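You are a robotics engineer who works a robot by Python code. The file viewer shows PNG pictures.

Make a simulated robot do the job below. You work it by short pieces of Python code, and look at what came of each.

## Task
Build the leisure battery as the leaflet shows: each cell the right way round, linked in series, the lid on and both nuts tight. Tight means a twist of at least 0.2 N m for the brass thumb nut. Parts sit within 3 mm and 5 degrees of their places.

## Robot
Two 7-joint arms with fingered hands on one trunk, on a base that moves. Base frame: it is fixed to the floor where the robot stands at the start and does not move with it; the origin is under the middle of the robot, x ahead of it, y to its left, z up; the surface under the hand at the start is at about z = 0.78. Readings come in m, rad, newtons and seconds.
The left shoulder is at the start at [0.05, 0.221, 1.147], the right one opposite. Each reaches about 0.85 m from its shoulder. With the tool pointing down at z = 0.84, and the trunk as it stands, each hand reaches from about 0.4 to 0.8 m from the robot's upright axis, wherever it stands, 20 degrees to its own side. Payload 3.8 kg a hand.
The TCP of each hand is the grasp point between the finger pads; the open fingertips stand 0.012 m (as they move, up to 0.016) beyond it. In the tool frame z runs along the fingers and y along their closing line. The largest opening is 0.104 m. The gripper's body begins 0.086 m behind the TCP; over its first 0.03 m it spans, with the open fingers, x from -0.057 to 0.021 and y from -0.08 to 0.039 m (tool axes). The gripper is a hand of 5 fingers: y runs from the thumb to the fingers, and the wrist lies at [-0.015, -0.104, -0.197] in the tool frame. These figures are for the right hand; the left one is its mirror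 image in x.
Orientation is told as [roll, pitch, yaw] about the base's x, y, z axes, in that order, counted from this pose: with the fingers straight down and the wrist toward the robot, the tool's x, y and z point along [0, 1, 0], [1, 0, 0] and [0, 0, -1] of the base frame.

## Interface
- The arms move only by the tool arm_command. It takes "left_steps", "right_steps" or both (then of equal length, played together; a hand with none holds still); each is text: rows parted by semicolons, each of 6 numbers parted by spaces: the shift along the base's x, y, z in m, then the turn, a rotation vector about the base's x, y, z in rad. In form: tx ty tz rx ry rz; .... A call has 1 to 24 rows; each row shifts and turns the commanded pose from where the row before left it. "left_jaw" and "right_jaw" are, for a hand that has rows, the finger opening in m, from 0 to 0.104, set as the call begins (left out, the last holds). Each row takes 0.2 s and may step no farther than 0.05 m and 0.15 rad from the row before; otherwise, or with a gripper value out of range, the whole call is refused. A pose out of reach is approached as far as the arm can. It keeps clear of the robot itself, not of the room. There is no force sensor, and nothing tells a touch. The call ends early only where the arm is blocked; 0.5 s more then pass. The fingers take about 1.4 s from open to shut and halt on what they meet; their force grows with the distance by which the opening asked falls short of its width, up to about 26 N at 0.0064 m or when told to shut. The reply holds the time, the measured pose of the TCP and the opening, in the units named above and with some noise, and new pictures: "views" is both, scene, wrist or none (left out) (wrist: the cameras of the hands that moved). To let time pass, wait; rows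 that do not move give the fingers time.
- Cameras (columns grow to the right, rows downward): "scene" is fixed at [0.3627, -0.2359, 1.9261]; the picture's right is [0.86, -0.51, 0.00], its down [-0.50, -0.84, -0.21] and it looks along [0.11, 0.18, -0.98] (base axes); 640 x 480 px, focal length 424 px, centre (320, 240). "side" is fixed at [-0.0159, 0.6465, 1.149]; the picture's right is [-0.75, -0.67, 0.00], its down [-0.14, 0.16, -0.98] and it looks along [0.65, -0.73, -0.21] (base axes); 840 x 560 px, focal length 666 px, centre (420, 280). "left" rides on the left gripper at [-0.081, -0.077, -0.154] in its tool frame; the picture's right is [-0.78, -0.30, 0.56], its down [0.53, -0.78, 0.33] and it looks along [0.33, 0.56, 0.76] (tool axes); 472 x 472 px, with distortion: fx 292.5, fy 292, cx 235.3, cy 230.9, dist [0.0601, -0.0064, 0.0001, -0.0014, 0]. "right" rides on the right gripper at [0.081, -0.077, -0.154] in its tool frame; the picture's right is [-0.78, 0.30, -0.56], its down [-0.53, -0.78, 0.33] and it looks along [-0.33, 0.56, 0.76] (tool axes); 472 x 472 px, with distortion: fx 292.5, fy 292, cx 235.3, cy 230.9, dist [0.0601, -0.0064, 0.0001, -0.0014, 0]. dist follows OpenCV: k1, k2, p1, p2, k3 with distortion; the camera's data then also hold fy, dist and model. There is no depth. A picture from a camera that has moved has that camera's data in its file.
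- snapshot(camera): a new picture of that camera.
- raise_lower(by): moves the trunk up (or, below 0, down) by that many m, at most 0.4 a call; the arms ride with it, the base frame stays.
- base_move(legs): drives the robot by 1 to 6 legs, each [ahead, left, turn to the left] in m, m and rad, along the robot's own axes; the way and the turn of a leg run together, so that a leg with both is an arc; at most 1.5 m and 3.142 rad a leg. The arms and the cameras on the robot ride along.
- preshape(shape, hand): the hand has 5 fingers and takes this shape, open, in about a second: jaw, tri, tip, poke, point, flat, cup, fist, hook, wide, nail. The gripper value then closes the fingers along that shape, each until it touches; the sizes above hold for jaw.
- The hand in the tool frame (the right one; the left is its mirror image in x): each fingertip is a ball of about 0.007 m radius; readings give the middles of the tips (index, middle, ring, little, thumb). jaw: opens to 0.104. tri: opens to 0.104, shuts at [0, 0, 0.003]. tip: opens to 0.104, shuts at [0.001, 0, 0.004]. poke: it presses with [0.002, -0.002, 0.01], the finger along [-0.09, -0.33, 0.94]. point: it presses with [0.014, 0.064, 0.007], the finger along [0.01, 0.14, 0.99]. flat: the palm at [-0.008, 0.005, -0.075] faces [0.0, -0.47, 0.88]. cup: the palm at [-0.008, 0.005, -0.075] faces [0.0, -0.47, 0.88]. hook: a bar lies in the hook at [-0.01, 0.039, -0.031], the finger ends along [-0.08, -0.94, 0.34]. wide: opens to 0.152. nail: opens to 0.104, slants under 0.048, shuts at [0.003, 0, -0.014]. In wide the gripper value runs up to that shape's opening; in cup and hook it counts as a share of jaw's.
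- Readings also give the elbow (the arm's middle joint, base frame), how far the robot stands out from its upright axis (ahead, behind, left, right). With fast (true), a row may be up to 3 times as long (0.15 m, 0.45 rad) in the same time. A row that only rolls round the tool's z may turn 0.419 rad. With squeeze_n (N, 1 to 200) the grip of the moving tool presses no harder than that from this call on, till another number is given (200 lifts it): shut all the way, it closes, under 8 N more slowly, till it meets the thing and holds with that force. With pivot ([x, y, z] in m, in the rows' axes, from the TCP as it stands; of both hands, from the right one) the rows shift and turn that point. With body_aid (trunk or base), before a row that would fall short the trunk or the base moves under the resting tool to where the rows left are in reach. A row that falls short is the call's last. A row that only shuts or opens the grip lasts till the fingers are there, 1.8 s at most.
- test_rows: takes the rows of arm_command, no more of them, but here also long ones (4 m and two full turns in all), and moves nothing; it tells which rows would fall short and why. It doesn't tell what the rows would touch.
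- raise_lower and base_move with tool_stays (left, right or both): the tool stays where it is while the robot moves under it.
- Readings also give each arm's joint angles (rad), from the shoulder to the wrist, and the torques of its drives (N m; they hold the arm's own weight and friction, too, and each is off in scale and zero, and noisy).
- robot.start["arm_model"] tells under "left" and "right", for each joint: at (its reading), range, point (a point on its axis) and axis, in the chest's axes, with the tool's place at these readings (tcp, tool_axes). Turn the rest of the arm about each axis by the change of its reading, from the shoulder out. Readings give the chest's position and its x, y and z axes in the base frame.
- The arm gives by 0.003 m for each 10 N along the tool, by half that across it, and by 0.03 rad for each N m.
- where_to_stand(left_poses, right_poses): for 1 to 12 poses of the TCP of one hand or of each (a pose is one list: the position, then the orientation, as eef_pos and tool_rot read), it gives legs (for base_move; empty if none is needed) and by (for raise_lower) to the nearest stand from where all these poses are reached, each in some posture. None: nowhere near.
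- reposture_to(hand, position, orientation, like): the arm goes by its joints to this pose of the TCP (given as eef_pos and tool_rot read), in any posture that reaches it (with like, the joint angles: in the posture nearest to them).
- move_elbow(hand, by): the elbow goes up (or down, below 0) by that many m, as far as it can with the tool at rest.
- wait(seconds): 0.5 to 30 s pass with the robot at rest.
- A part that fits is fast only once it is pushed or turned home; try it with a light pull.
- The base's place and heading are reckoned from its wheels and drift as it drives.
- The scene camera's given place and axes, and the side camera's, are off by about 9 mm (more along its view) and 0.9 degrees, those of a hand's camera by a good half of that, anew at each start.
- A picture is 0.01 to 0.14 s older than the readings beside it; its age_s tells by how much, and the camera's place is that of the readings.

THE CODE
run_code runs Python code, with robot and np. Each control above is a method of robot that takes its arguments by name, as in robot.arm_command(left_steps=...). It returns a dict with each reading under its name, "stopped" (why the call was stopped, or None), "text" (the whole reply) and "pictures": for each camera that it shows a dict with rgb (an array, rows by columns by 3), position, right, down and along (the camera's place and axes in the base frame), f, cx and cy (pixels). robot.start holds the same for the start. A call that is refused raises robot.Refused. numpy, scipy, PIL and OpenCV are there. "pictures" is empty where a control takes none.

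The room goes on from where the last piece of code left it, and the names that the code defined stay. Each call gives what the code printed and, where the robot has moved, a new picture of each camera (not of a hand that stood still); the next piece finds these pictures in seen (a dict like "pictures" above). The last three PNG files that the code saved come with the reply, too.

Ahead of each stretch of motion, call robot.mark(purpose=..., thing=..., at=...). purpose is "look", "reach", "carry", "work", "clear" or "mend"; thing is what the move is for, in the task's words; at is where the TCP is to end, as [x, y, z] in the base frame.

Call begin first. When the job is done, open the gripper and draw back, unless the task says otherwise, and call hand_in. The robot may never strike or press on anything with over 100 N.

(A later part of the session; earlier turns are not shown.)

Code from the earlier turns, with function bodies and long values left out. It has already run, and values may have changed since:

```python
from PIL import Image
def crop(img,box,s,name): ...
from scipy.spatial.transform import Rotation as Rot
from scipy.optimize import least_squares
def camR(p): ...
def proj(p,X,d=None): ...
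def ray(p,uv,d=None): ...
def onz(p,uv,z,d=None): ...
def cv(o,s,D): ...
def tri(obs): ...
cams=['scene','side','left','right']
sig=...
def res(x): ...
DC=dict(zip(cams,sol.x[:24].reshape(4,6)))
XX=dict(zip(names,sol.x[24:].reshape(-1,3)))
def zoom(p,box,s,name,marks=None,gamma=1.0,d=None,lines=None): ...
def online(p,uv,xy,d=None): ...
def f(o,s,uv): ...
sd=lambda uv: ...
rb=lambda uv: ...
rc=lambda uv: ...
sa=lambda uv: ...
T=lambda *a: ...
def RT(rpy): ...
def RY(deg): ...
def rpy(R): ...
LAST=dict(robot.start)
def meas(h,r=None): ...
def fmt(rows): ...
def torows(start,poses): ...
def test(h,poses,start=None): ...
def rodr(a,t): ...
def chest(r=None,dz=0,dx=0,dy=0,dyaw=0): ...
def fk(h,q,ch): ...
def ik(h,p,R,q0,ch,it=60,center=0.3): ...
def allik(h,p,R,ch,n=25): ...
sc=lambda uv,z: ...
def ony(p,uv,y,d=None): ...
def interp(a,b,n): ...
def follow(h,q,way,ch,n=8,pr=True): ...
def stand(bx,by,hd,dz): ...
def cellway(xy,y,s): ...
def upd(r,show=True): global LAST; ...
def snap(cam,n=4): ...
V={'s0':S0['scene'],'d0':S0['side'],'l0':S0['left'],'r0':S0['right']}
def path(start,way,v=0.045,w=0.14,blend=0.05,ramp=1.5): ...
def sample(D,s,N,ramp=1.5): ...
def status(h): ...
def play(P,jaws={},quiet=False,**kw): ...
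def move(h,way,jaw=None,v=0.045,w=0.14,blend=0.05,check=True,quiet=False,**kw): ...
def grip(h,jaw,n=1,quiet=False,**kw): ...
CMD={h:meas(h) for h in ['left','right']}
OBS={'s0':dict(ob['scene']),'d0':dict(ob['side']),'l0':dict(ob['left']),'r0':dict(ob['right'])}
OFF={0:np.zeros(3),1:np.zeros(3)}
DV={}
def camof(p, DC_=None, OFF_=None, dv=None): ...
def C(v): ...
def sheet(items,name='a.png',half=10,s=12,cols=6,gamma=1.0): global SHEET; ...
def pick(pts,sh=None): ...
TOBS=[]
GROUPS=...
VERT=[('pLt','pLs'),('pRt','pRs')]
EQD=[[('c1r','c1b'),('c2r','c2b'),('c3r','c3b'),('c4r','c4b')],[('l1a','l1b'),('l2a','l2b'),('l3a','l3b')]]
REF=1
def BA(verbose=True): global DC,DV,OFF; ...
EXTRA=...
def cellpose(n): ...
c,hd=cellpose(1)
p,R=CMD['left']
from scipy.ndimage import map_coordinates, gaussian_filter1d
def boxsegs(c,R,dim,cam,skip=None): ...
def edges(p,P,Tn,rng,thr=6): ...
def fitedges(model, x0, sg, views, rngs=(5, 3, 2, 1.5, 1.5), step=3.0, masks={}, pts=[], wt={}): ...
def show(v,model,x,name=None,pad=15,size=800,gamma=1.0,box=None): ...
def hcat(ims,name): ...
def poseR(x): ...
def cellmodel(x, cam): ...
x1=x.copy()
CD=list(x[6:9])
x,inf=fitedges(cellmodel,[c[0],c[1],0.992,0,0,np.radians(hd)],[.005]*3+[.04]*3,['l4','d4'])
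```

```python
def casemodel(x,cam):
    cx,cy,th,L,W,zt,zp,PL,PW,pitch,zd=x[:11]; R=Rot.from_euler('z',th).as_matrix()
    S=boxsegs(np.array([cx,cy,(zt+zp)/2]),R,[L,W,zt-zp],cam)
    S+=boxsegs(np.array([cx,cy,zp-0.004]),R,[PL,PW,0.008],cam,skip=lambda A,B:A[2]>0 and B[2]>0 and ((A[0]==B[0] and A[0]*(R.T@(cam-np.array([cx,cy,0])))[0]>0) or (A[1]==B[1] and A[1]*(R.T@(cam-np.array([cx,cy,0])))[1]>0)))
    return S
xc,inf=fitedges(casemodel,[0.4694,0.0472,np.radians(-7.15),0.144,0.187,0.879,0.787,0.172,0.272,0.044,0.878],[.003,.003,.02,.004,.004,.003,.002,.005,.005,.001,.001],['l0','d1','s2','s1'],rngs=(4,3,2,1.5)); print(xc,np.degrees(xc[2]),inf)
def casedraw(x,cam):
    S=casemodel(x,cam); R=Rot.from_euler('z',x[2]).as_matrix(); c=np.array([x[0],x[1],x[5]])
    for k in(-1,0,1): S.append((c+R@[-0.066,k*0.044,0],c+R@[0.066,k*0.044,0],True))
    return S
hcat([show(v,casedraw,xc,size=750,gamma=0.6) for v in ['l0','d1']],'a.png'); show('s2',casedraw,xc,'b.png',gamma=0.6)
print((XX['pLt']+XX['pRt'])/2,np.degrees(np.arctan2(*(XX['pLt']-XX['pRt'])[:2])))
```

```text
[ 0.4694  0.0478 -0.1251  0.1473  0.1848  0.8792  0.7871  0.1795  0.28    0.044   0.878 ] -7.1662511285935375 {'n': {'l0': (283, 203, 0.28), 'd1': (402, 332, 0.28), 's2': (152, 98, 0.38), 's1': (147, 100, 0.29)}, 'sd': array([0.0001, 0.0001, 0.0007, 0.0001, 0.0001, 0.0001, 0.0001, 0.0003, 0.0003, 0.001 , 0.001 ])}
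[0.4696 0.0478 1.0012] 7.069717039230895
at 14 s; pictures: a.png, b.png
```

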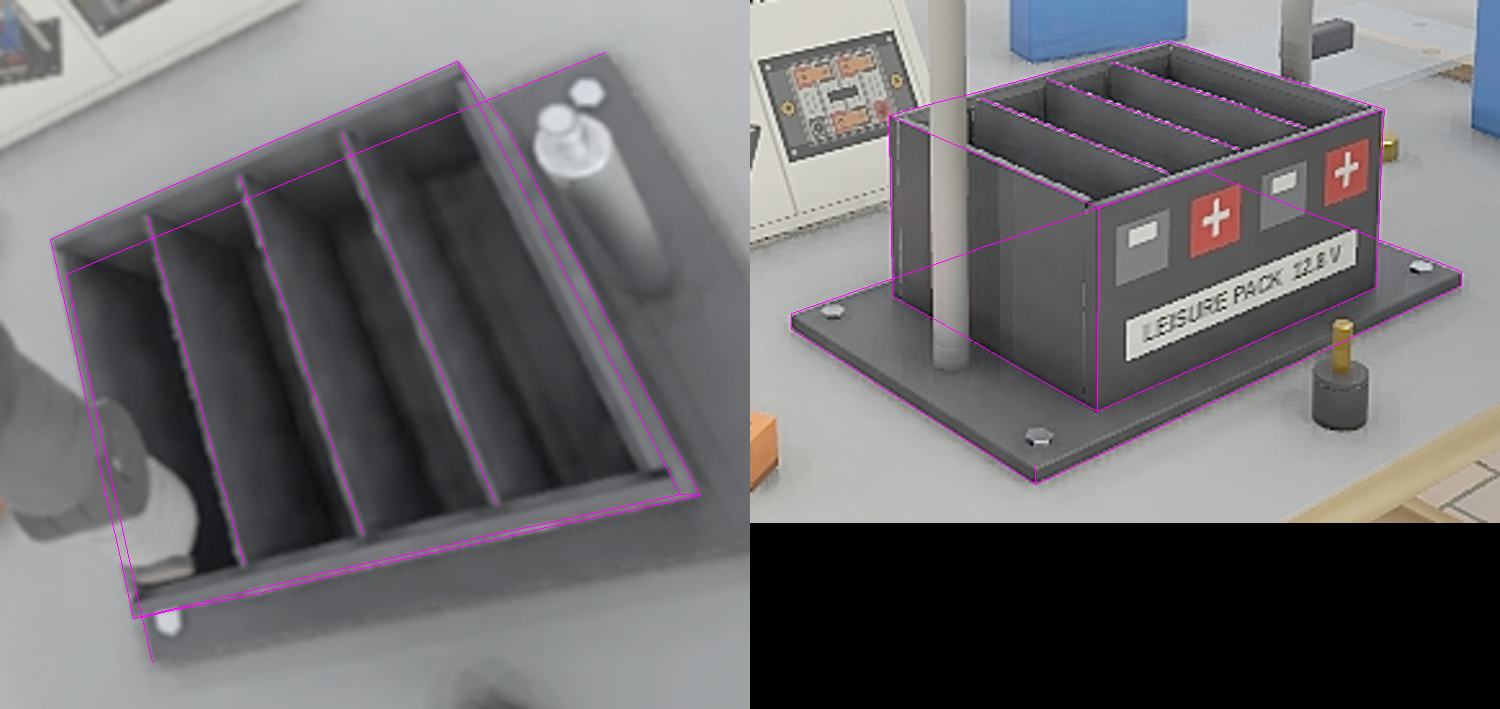

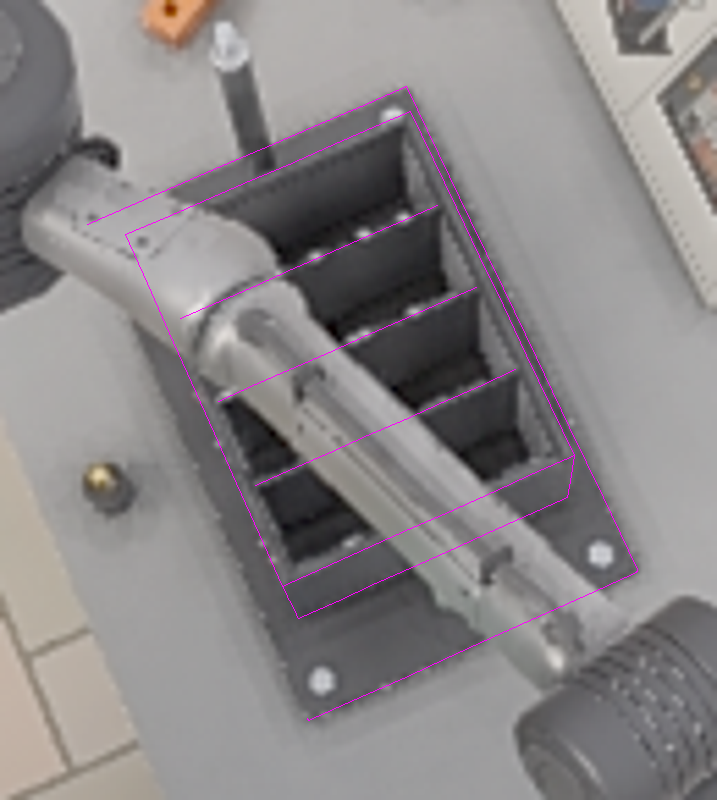

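```python
CASE=np.array([0.4694,0.0478]); TH=np.radians(-7.15); RC=Rot.from_euler('z',TH).as_matrix()
def casept(a,b,z): return np.r_[CASE,0]+RC@[a,b,0]+[0,0,z]
SLY={1:0.066,2:0.022,3:-0.022,4:-0.066}
def retarget(hand,objp,objR,tp,tR):
    D=tR@objR.T; return tp+D@(hand[0]-objp),D@hand[1]
def predict(hand0,objp,objR,hand1):
    D=hand1[1]@hand0[1].T; p=hand1[0]+D@(objp-hand0[0]); R=D@objR
    th=np.arctan2(R[1,0],R[0,0]); rv=Rot.from_matrix(Rot.from_euler('z',-th).as_matrix()@R).as_rotvec()
    return np.r_[p,rv[0],rv[1],th]
ZH=0.879+0.015+CD[2]
h0=CMD['left']; m0=meas('left'); xh=x.copy()
tp,tR=retarget(h0,x[:3],poseR(x),casept(0,SLY[4],ZH),RC); print(tp,np.degrees(rpy(tR)))
robot.mark(purpose='carry',thing='first cell',at=[tp[0],tp[1],0.967])
move('left',[((0.41,-0.28,1.12),h0[1]),((0.44,-0.15,1.21),tR),((tp[0],tp[1],1.21),tR),(tp,tR)],v=0.04,blend=0.03)
def lookcell(tag,x0):
    V['l'+tag]=snap('left'); V['d'+tag]=snap('side')
    x,inf=fitedges(cellmodel,x0,[.005]*3+[.04]*3,['l'+tag,'d'+tag],rngs=(6,4,3,2,1.5,1.5))
    R=poseR(x); b=x[:3]-R[:,2]*CD[2]
    print('cell top',x[:3],'tilt/head deg',np.degrees(x[3:]).round(2),'bottom in case frame',(RC.T@(b-casept(0,0,0))).round(4),inf['n'])
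    both=lambda x_,cam: cellmodel(x_,cam)+casedraw(xc,cam)
    hcat([show(v+tag,both,x,size=750,gamma=0.7) for v in 'ld'],'a.png')
    return x
x=lookcell('5',predict(m0,xh[:3],poseR(xh),meas('left')))
```

```text
[ 0.4616 -0.0164  1.074 ] [  0.0264  -0.5634 -94.4908]
t 17.2 rows 15
left pos [ 0.4626 -0.0158  1.0738] rpy [ -0.11  -0.57 -94.42] err mm [ 1.   0.6 -0.2] deg [0.   0.14 0.07] w 0.0063 
   q [0.967, 1.997, -1.033, 2.033, 2.389, -1.101, -1.222] tq [9.53, 8.69, 14.23, -3.37, 1.92, 0.66, -0.01] elbow [0.2061, 0.2581, 1.3224]
cell top [ 0.4624 -0.0169  1.0546] tilt/head deg [ 0.27  1.04 -8.44] bottom in case frame [-0.0018 -0.0642  0.8902] {'l5': (227, 164, 0.26), 'd5': (216, 123, 0.54)}
at 17 s; pictures: scene, left, side, a.png
```

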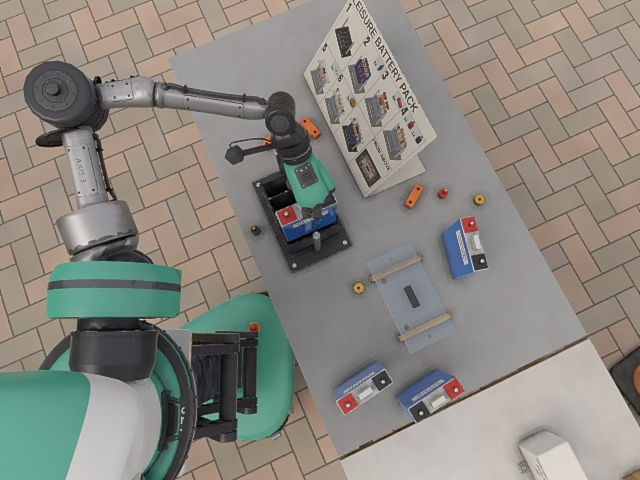

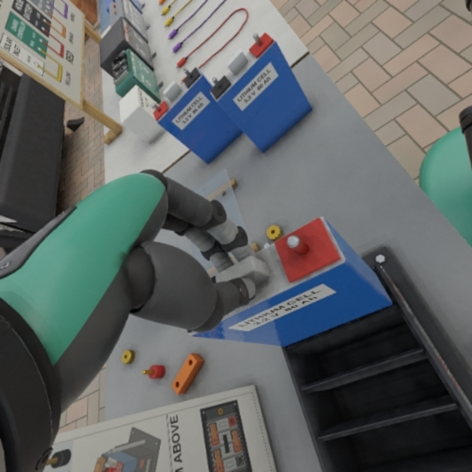

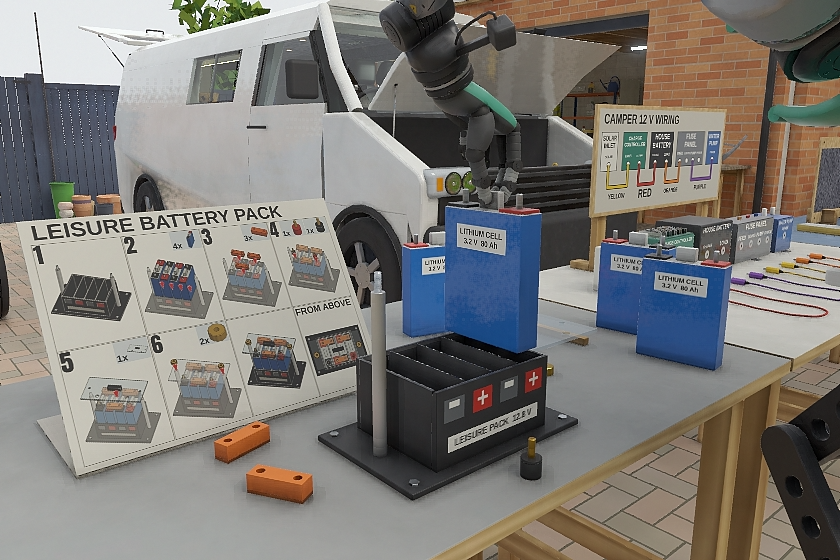

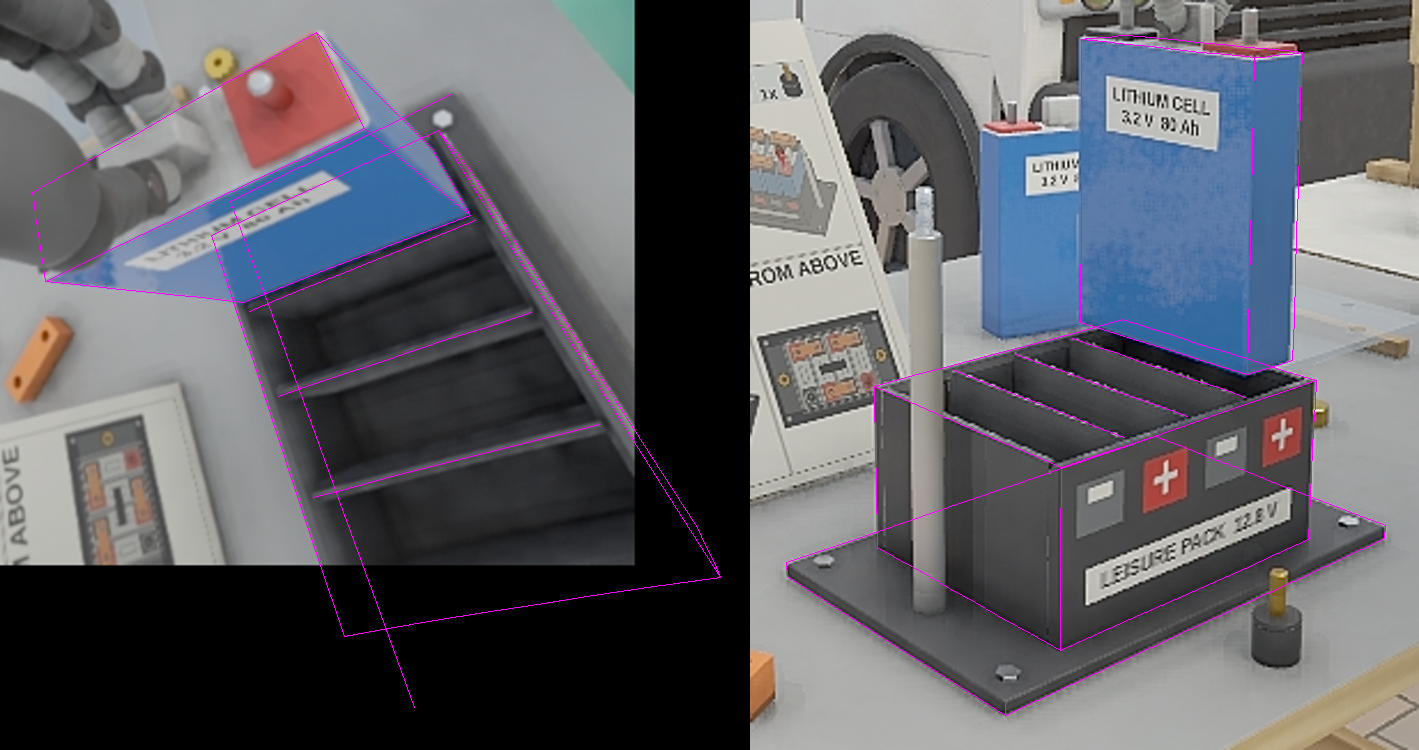

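```python
sheet([('l5',k) for k in ['bC','c2r','c2b','c3r','c3b','n1','n2','l3a','l3b','capR','pRt']]+[('l3',k) for k in ['c2r','n1','lh3']]+[('l4',k) for k in ['c2r','n1','lh3','c3r']],half=12,s=10)
hcat([show('l5',cellmodel,x,size=700),show('d5',cellmodel,x,size=900)],'b.png')
```

```text
at 17 s; pictures: a.png, b.png
```

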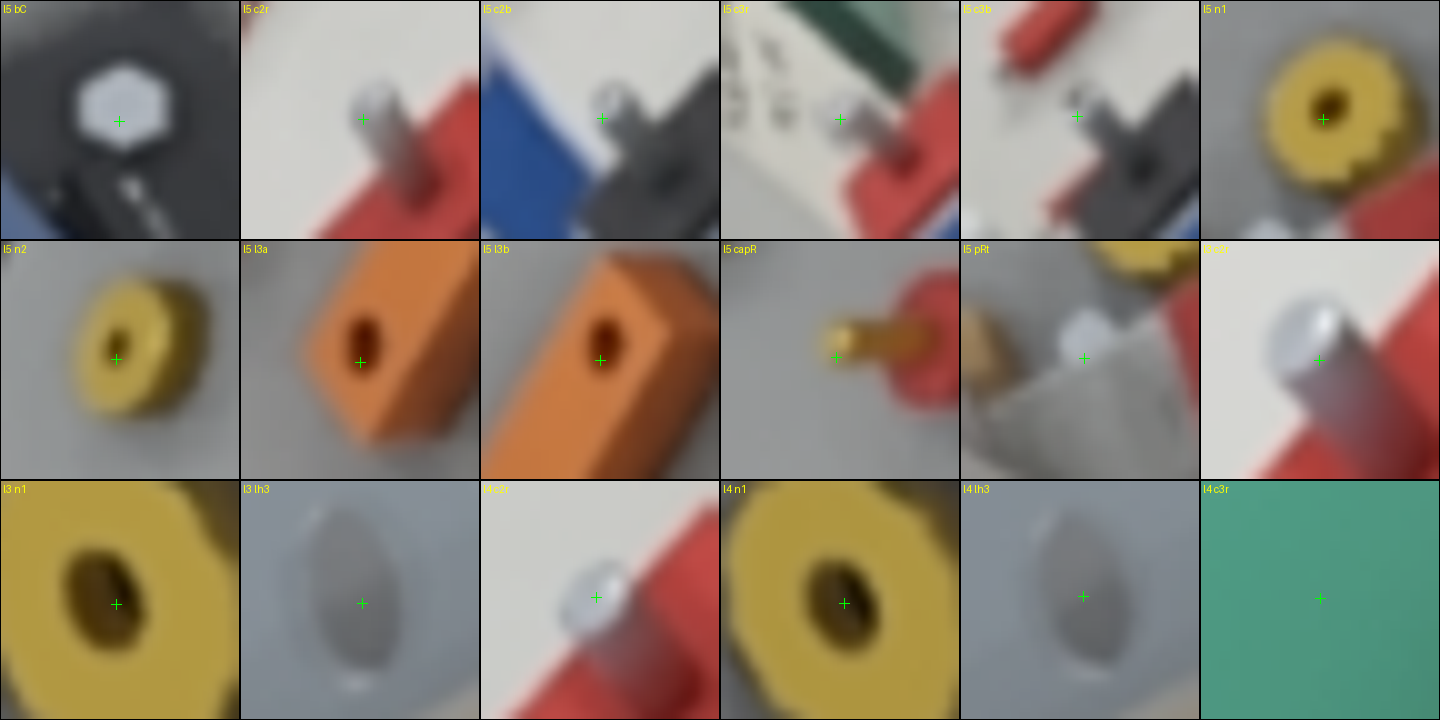

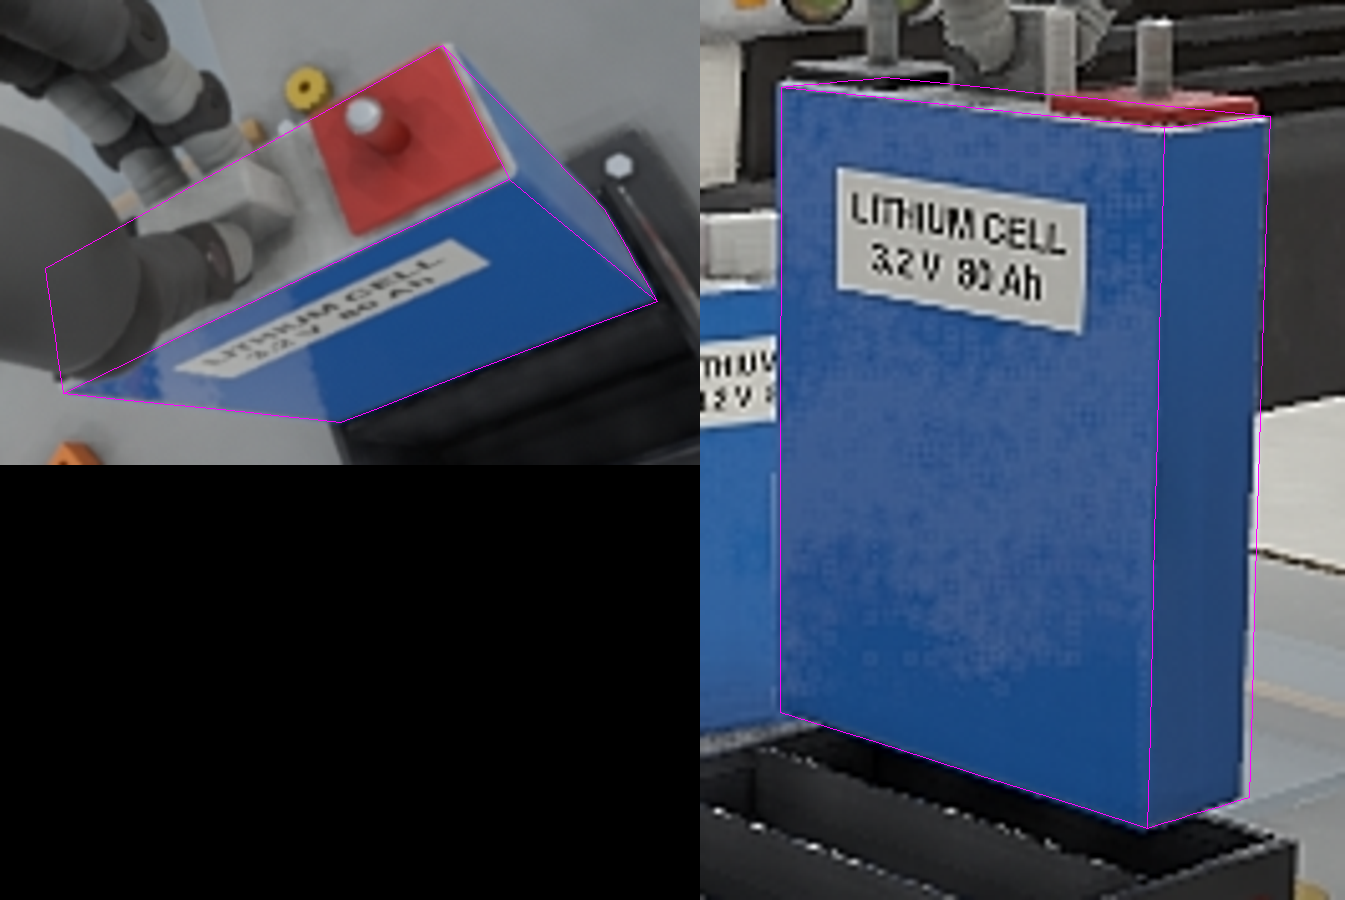

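```python
pick([(124,107),(374,104),(611,102),(845,112),(1081,99),(1329,108),(118,346),(364,347),(605,346),(840,341),(1086,337),(1304,339),(105,601),(354,591),(594,598),(842,606),(1084,592)])
import inspect
DVS=np.array([.0009,.0009,.0009,.003,.003,.003])
def BA(verbose=True):
    global DC,OFF,DV
    cnt={}
    for v in OBS:
        for k in OBS[v]: cnt.setdefault(k,set()).add(v if V[v]['cam'] in('left','right') else V[v]['cam'])
    ing={k for g in GROUPS for k in g}
    names=sorted(k for k in cnt if len(cnt[k])>1 or k in ing)
    hv=[v for v in V if V[v]['cam'] in('left','right') and (v in OBS)]
    sts=[s for s in OFF if s!=REF]; idx={k:i for i,k in enumerate(names)}
    vo={v:([idx[k] for k in OBS[v] if k in idx],np.array([OBS[v][k] for k in OBS[v] if k in idx])) for v in OBS}
    n1=24;n2=n1+3*len(sts);n3=n2+6*len(hv)
    def un(x):
        O={s:x[n1+3*i:n1+3*i+3] for i,s in enumerate(sts)}; O[REF]=np.zeros(3)
        return dict(zip(cams,x[:24].reshape(4,6))),O,dict(zip(hv,x[n2:n3].reshape(-1,6))),x[n3:].reshape(-1,3)
    def res(x):
        D,O,dv,X=un(x); r=[D[c]/sig[c] for c in cams]+[O[s]/[.008,.008,.012] for s in sts]+[dv[v]/DVS for v in hv]
        for v,(ii,uv) in vo.items():
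            if ii: r.append(((proj(camof(V[v],D,O,dv.get(v)),X[ii])-uv)/0.3).ravel())
        for v,P,s,uv,sg in TOBS:
            o=O[s]; P=Rot.from_rotvec([0,0,o[2]]).as_matrix()@P+[o[0],o[1],0]
            r.append((proj(camof(V[v],D,O),P)[0]-uv)/sg)
        for g in GROUPS:
            z=np.array([X[idx[k],2] for k in g if k in idx])
            if len(z)>1: r.append((z-z.mean())/0.0002)
        for a,b in VERT: r.append((X[idx[a],:2]-X[idx[b],:2])/0.0002)
        for g in EQD:
            z=np.array([np.linalg.norm(X[idx[a]]-X[idx[b]]) for a,b in g if a in idx and b in idx]); r.append((z-z.mean())/0.0002)
        G=dict(zip(names,X))
        for e in EXTRA: r.append(np.atleast_1d(e(G)))
        return np.concatenate(r)
    x0=np.r_[np.concatenate([DC[c] for c in cams]),np.concatenate([OFF[s] for s in sts]),np.concatenate([DV.get(v,np.zeros(6)) for v in hv]),np.concatenate([XX[k] for k in names])]
    sol=least_squares(res,x0,loss='soft_l1',f_scale=1.5,x_scale=1e-3,max_nfev=20)
    DC,OFF,dv,X=un(sol.x); DV=dict(dv); XX.update(dict(zip(names,X)))
    if verbose:
        for c in cams: print(c,DC[c])
        print(OFF)
        for v in OBS:
            e={k:proj(C(v),XX[k])[0]-OBS[v][k] for k in OBS[v] if k in idx}
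            if e: print(v,'rms %.2f'%np.sqrt(np.mean([x@x/2 for x in e.values()])),{k:x.round(1).tolist() for k,x in e.items() if np.abs(x).max()>0.8},(DV[v]*1000).round(1) if v in DV else '')
BA()
def refitcase(views):
    global xc,CASE,TH,RC
    xc,inf=fitedges(casemodel,xc,[.003,.003,.02,.004,.004,.003,.002,.005,.005,.001,.001],views,rngs=(2,1.5,1.5)); print(xc,np.degrees(xc[2]),inf['n'])
    m=(XX['pLt']+XX['pRt'])/2; th=-np.arctan2(*(XX['pLt']-XX['pRt'])[:2]); print(m,np.degrees(th))
    CASE=(xc[:2]+m[:2])/2; TH=(xc[2]+th)/2; RC=Rot.from_euler('z',TH).as_matrix()
refitcase(['l0','d1','s2','s1'])
x_,inf=fitedges(cellmodel,[*x1[:6],*CD],[.003]*3+[.0005,.0005,.02]+[.003]*3,['l2','d2','r0','l1']); print(x_); CD=list(x_[6:9])
def fitcell(views,x0):
    x,inf=fitedges(cellmodel,x0,[.005]*3+[.04]*3,views,rngs=(5,3,2,1.5,1.5))
    R=poseR(x); b=x[:3]-R[:,2]*CD[2]
    print('cell top',x[:3],'tilt/head deg',np.degrees(x[3:]).round(2),'bottom in case frame',(RC.T@(b-casept(0,0,0))).round(4),inf['n']); return x
x=fitcell(['l5','d5'],x)
hcat([show('l5',cellmodel,x,size=700),show('d5',cellmodel,x,size=900)],'b.png')
```

```text
scene [ 0.0044  0.0023 -0.0025 -0.0137 -0.0053  0.0126]
side [ 0.0015 -0.0022 -0.0041 -0.0126 -0.0039 -0.0016]
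left [-0.0016  0.0031 -0.0129 -0.0008 -0.0075 -0.0006]
right [-0.0044 -0.002  -0.0065 -0.0018  0.0025 -0.0044]
{0: array([-0.0005, -0.0014, -0.0007]), 1: array([0., 0., 0.])}
s0 rms 0.14 {} 
d0 rms 0.24 {'lh4': [-0.1, 0.8]} 
l0 rms 0.22 {} [ 0.  -0.2  0.7 -1.4 -0.5 -0.4]
r0 rms 0.24 {} [-0.   0.2 -0.  -1.7  0.5  0.4]
l1 rms 0.14 {} [-0.1  0.2 -0.2 -0.8 -1.3  0.2]
l2 rms 0.24 {} [-0.3 -0.3  0.2 -0.1 -1.  -0.6]
s2 rms 0.13 {} 
d1 rms 0.30 {'c1cf': [-1.3, -0.4]} 
l5 rms 0.16 {} [ 0.5  0.1 -0.2 -0.6 -0.5  1.9]
l3 rms 0.13 {} [-0.1  0.1 -1.   1.4 -0.8  0. ]
l4 rms 0.06 {} [-0.2 -0.   0.4 -0.4 -0.2 -0.2]
[ 0.4691  0.0463 -0.1236  0.1468  0.1843  0.8799  0.788   0.179   0.2792  0.044   0.878 ] -7.080061334230749 {'l0': (277, 199, 0.27), 'd1': (404, 334, 0.27), 's2': (154, 100, 0.38), 's1': (146, 99, 0.29)}
[0.4692 0.0464 1.0015] -6.9945435513474195
[ 0.4063 -0.2939  0.9441 -0.0001 -0.0012 -0.2393  0.1288  0.0359  0.1639]
cell top [ 0.4612 -0.0162  1.0548] tilt/head deg [ 0.16  0.17 -7.86] bottom in case frame [-0.0007 -0.0626  0.8908] {'l5': (236, 210, 0.18), 'd5': (214, 160, 0.3)}
at 17 s; pictures: b.png
```

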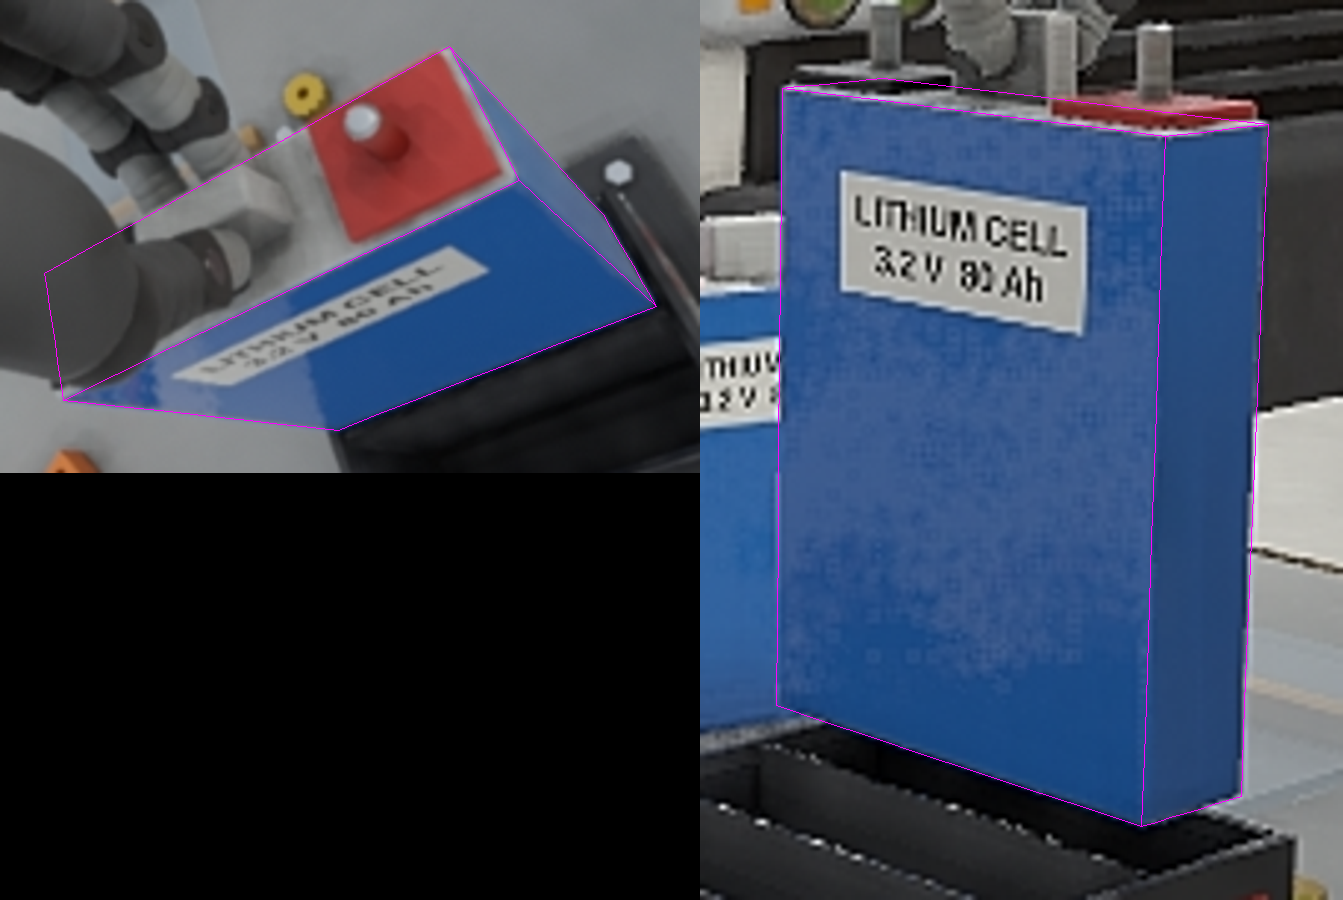

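```python
h0=CMD['left']; m0=meas('left'); xh=x.copy()
def cellto(s,zb,dx=0,dy=0): return retarget(h0,xh[:3],poseR(xh),casept(dx,SLY[s]+dy,zb+CD[2]),RC)
move('left',[cellto(4,0.886),cellto(4,0.866)],v=0.01,blend=0.003)
def lookcell(tag,x0):
    V['l'+tag]=snap('left'); V['d'+tag]=snap('side')
    x=fitcell(['l'+tag,'d'+tag],x0)
    both=lambda x_,cam: cellmodel(x_,cam)+casedraw(xc,cam)
    hcat([show(v+tag,both,x,size=700,gamma=0.7) for v in 'ld'],'a.png')
    return x
x=lookcell('6',predict(h0,xh[:3],poseR(xh),CMD['left']))
```

```text
t 18.3 rows 5
left pos [ 0.4615 -0.0211  1.0608] rpy [  0.4   -0.97 -93.56] err mm [ 0.  -1.9 11.6] deg [-0.26 -0.2   0.11] w 0.0067 
   q [0.958, 1.99, -1.068, 2.046, 2.381, -1.045, -1.23] tq [1.75, 6.55, 5.06, -2.88, -0.91, 0.06, -0.38] elbow [0.2064, 0.255, 1.319]
cell top [ 0.4621 -0.022   1.0253] tilt/head deg [ 0.81  0.47 -7.16] bottom in case frame [ 0.     -0.0664  0.8614] {'l6': (172, 130, 0.14), 'd6': (141, 85, 0.43)}
at 18 s; pictures: scene, left, side, a.png
```

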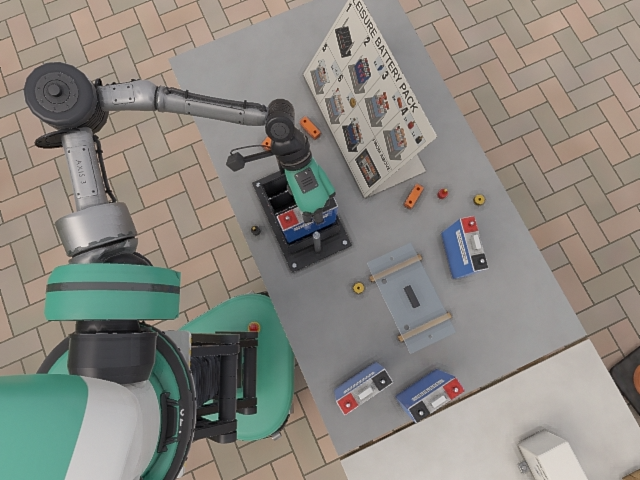

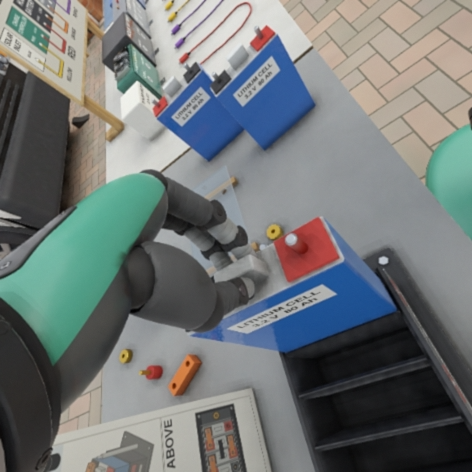

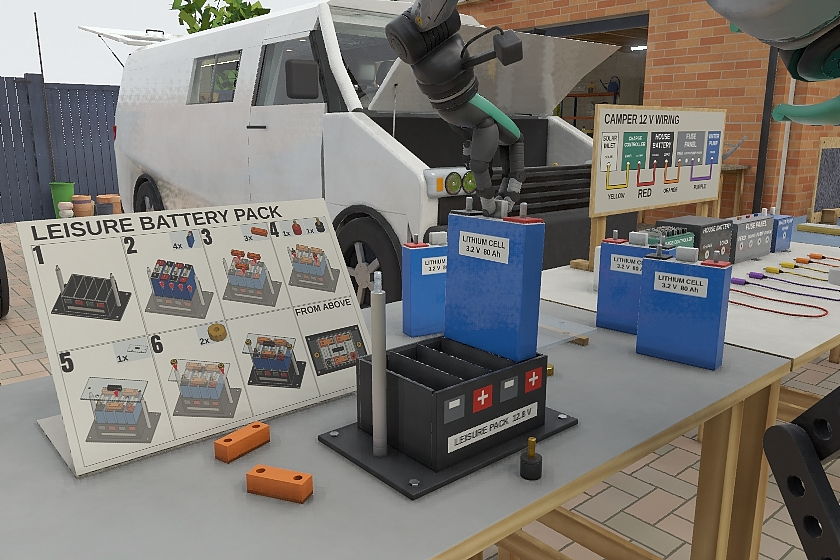

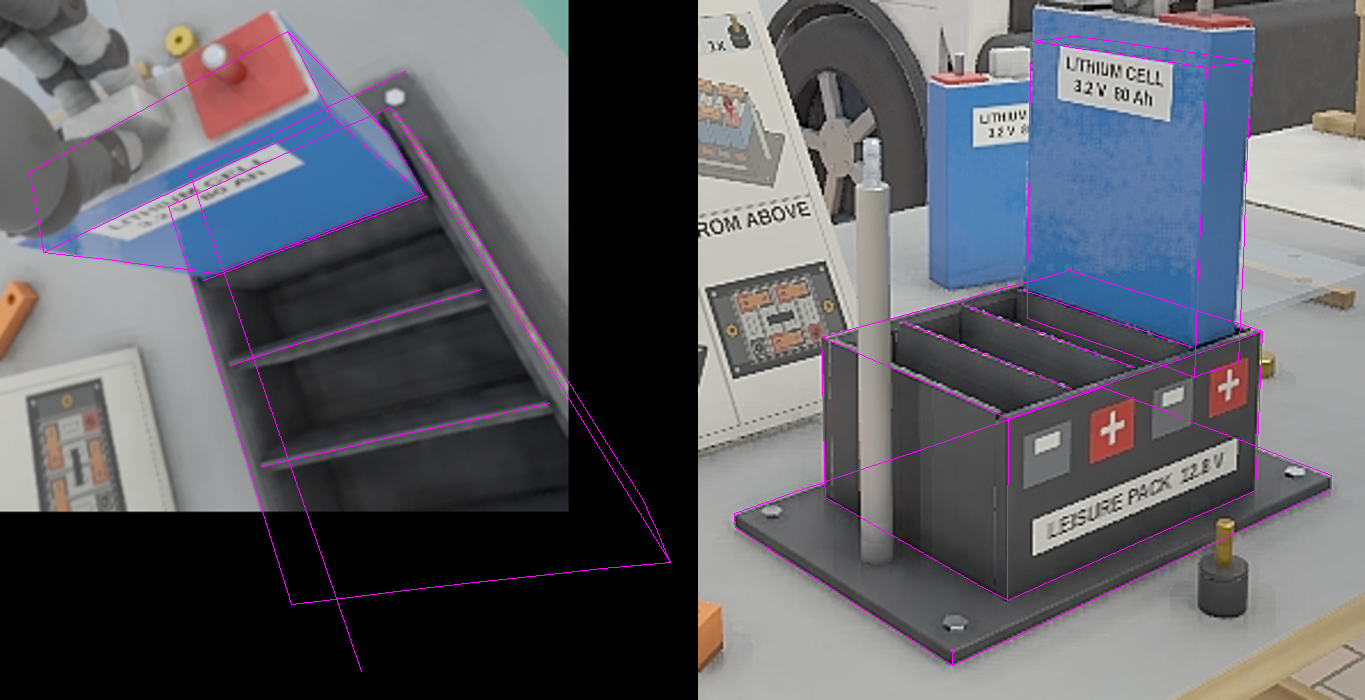

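```python
x=fitcell(['l6','d6'],predict(m0,xh[:3],poseR(xh),meas('left')))
V['s6']=snap('scene')
both=lambda x_,cam: cellmodel(x_,cam)+casedraw(xc,cam)
hcat([show('d6',both,x,size=700,box=(495,335,555,375),gamma=0.5),zoom(V['d6'],(495,335,555,375),11.6,None,gamma=0.5)],'a.png')
hcat([zoom(V['l6'],(355,260,435,340),9,None,gamma=0.45),zoom(V['l6'],(260,325,340,405),9,None,gamma=0.45)],'b.png')
hcat([zoom(V['d6'],(425,320,485,360),11,None,gamma=0.5),zoom(V['d1'],(495,335,555,375),11,None,gamma=0.5)],'c.png')
```

```text
cell top [ 0.4598 -0.0224  1.0438] tilt/head deg [ 2.22 -0.05 -7.22] bottom in case frame [-0.0007 -0.063   0.88  ] {'l6': (226, 195, 0.15), 'd6': (213, 155, 0.35)}
at 18 s; pictures: a.png, b.png, c.png
```

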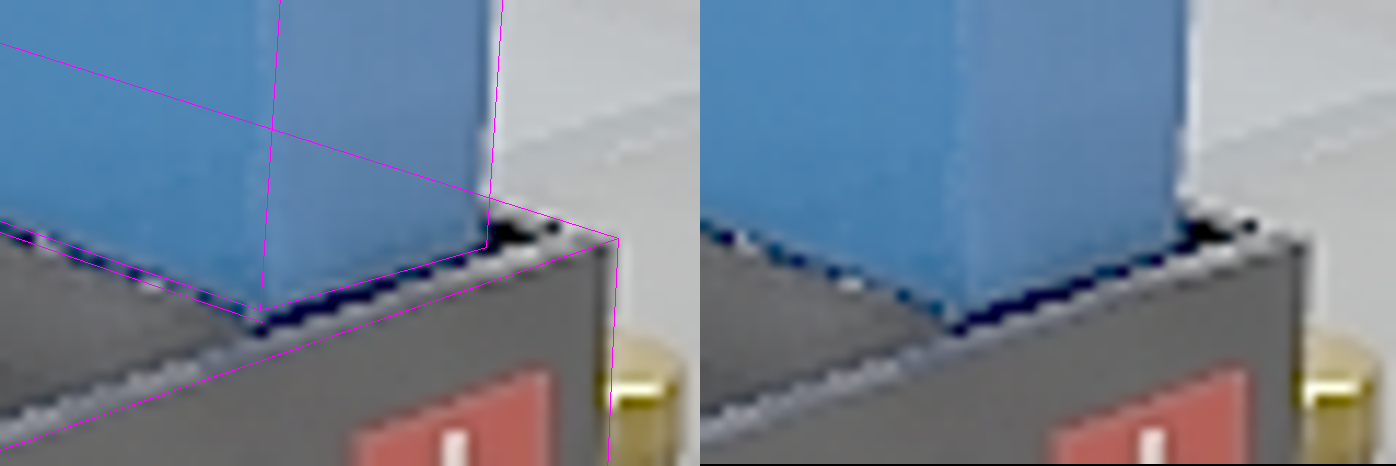

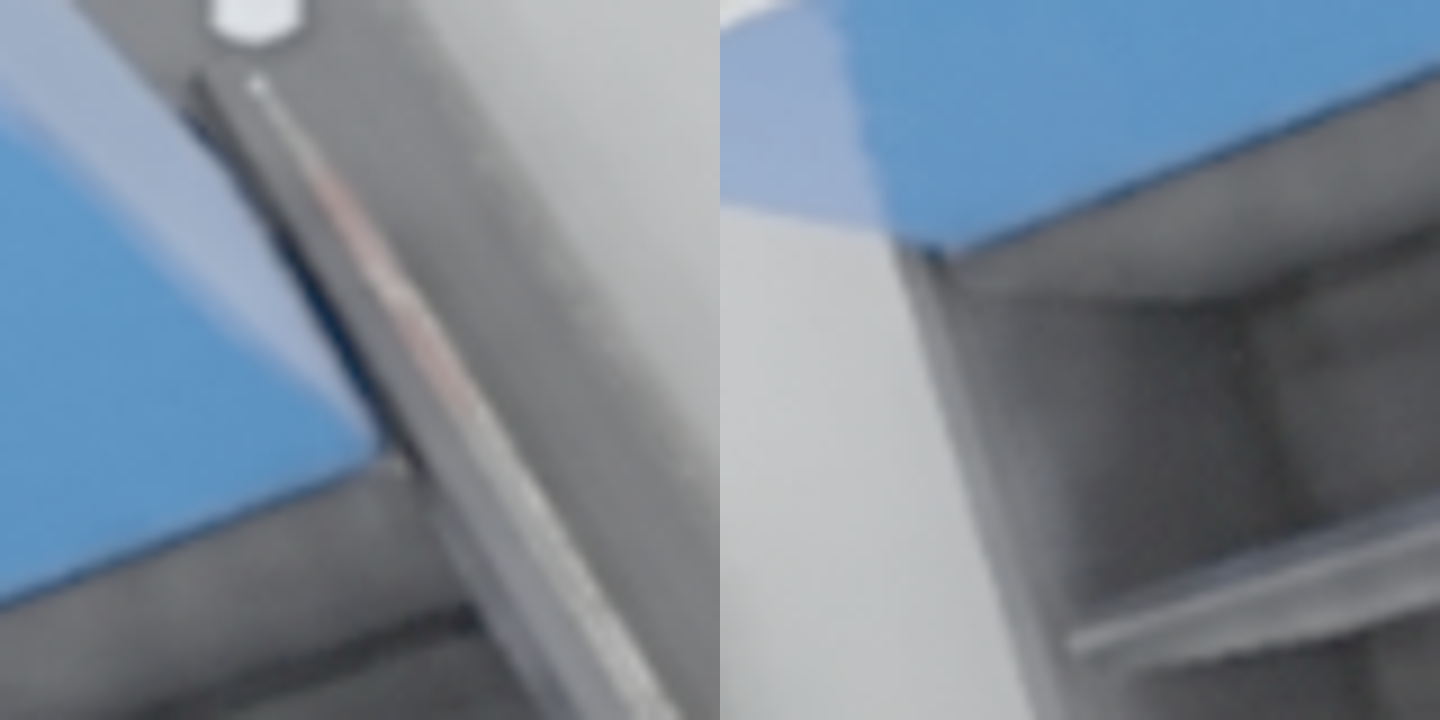

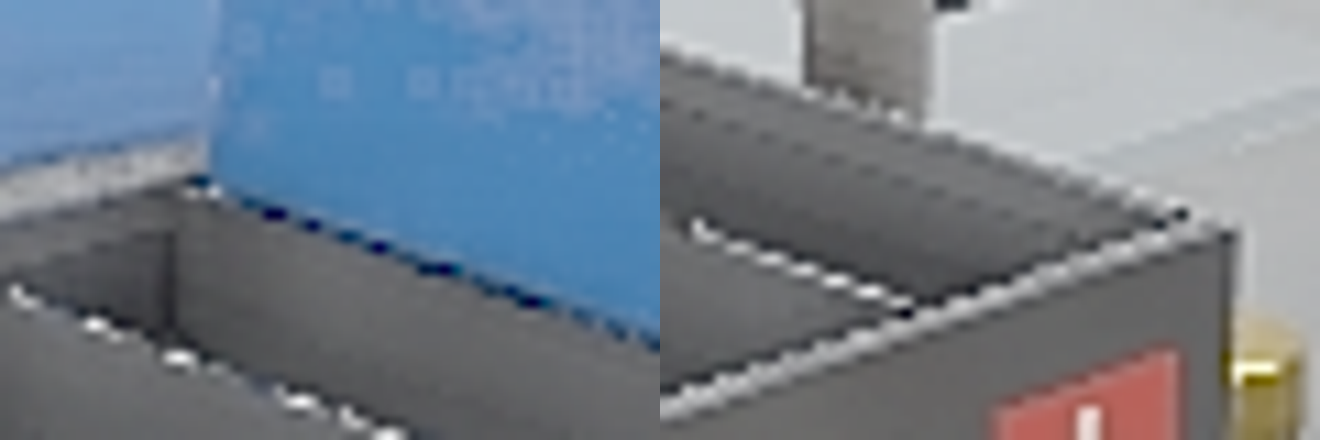

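```python
robot.mark(purpose='mend',thing='first cell',at=cellto(4,0.886)[0].tolist())
move('left',[cellto(4,0.886)],v=0.012)
x=lookcell('7',predict(m0,xh[:3],poseR(xh),meas('left')))
sheet([('l7',k) for k in ['bC','c2r','n1','n2','l3a','l3b']],'b.png',half=12,s=10)
```

```text
t 20.2 rows 4
left pos [ 0.4627 -0.0181  1.0716] rpy [  0.    -0.69 -93.68] err mm [1.2 1.1 2.4] deg [ 0.06  0.18 -0.01] w 0.0063 
   q [0.969, 2.0, -1.042, 2.044, 2.386, -1.08, -1.21] tq [8.85, 7.62, 14.62, -2.82, 1.77, 0.83, 0.04] elbow [0.2047, 0.2552, 1.321]
cell top [ 0.4616 -0.0193  1.0524] tilt/head deg [ 1.64  0.25 -7.45] bottom in case frame [-0.0001 -0.0614  0.8885] {'l7': (226, 192, 0.23), 'd7': (219, 151, 0.35)}
at 20 s; pictures: scene, left, side, a.png, b.png
```

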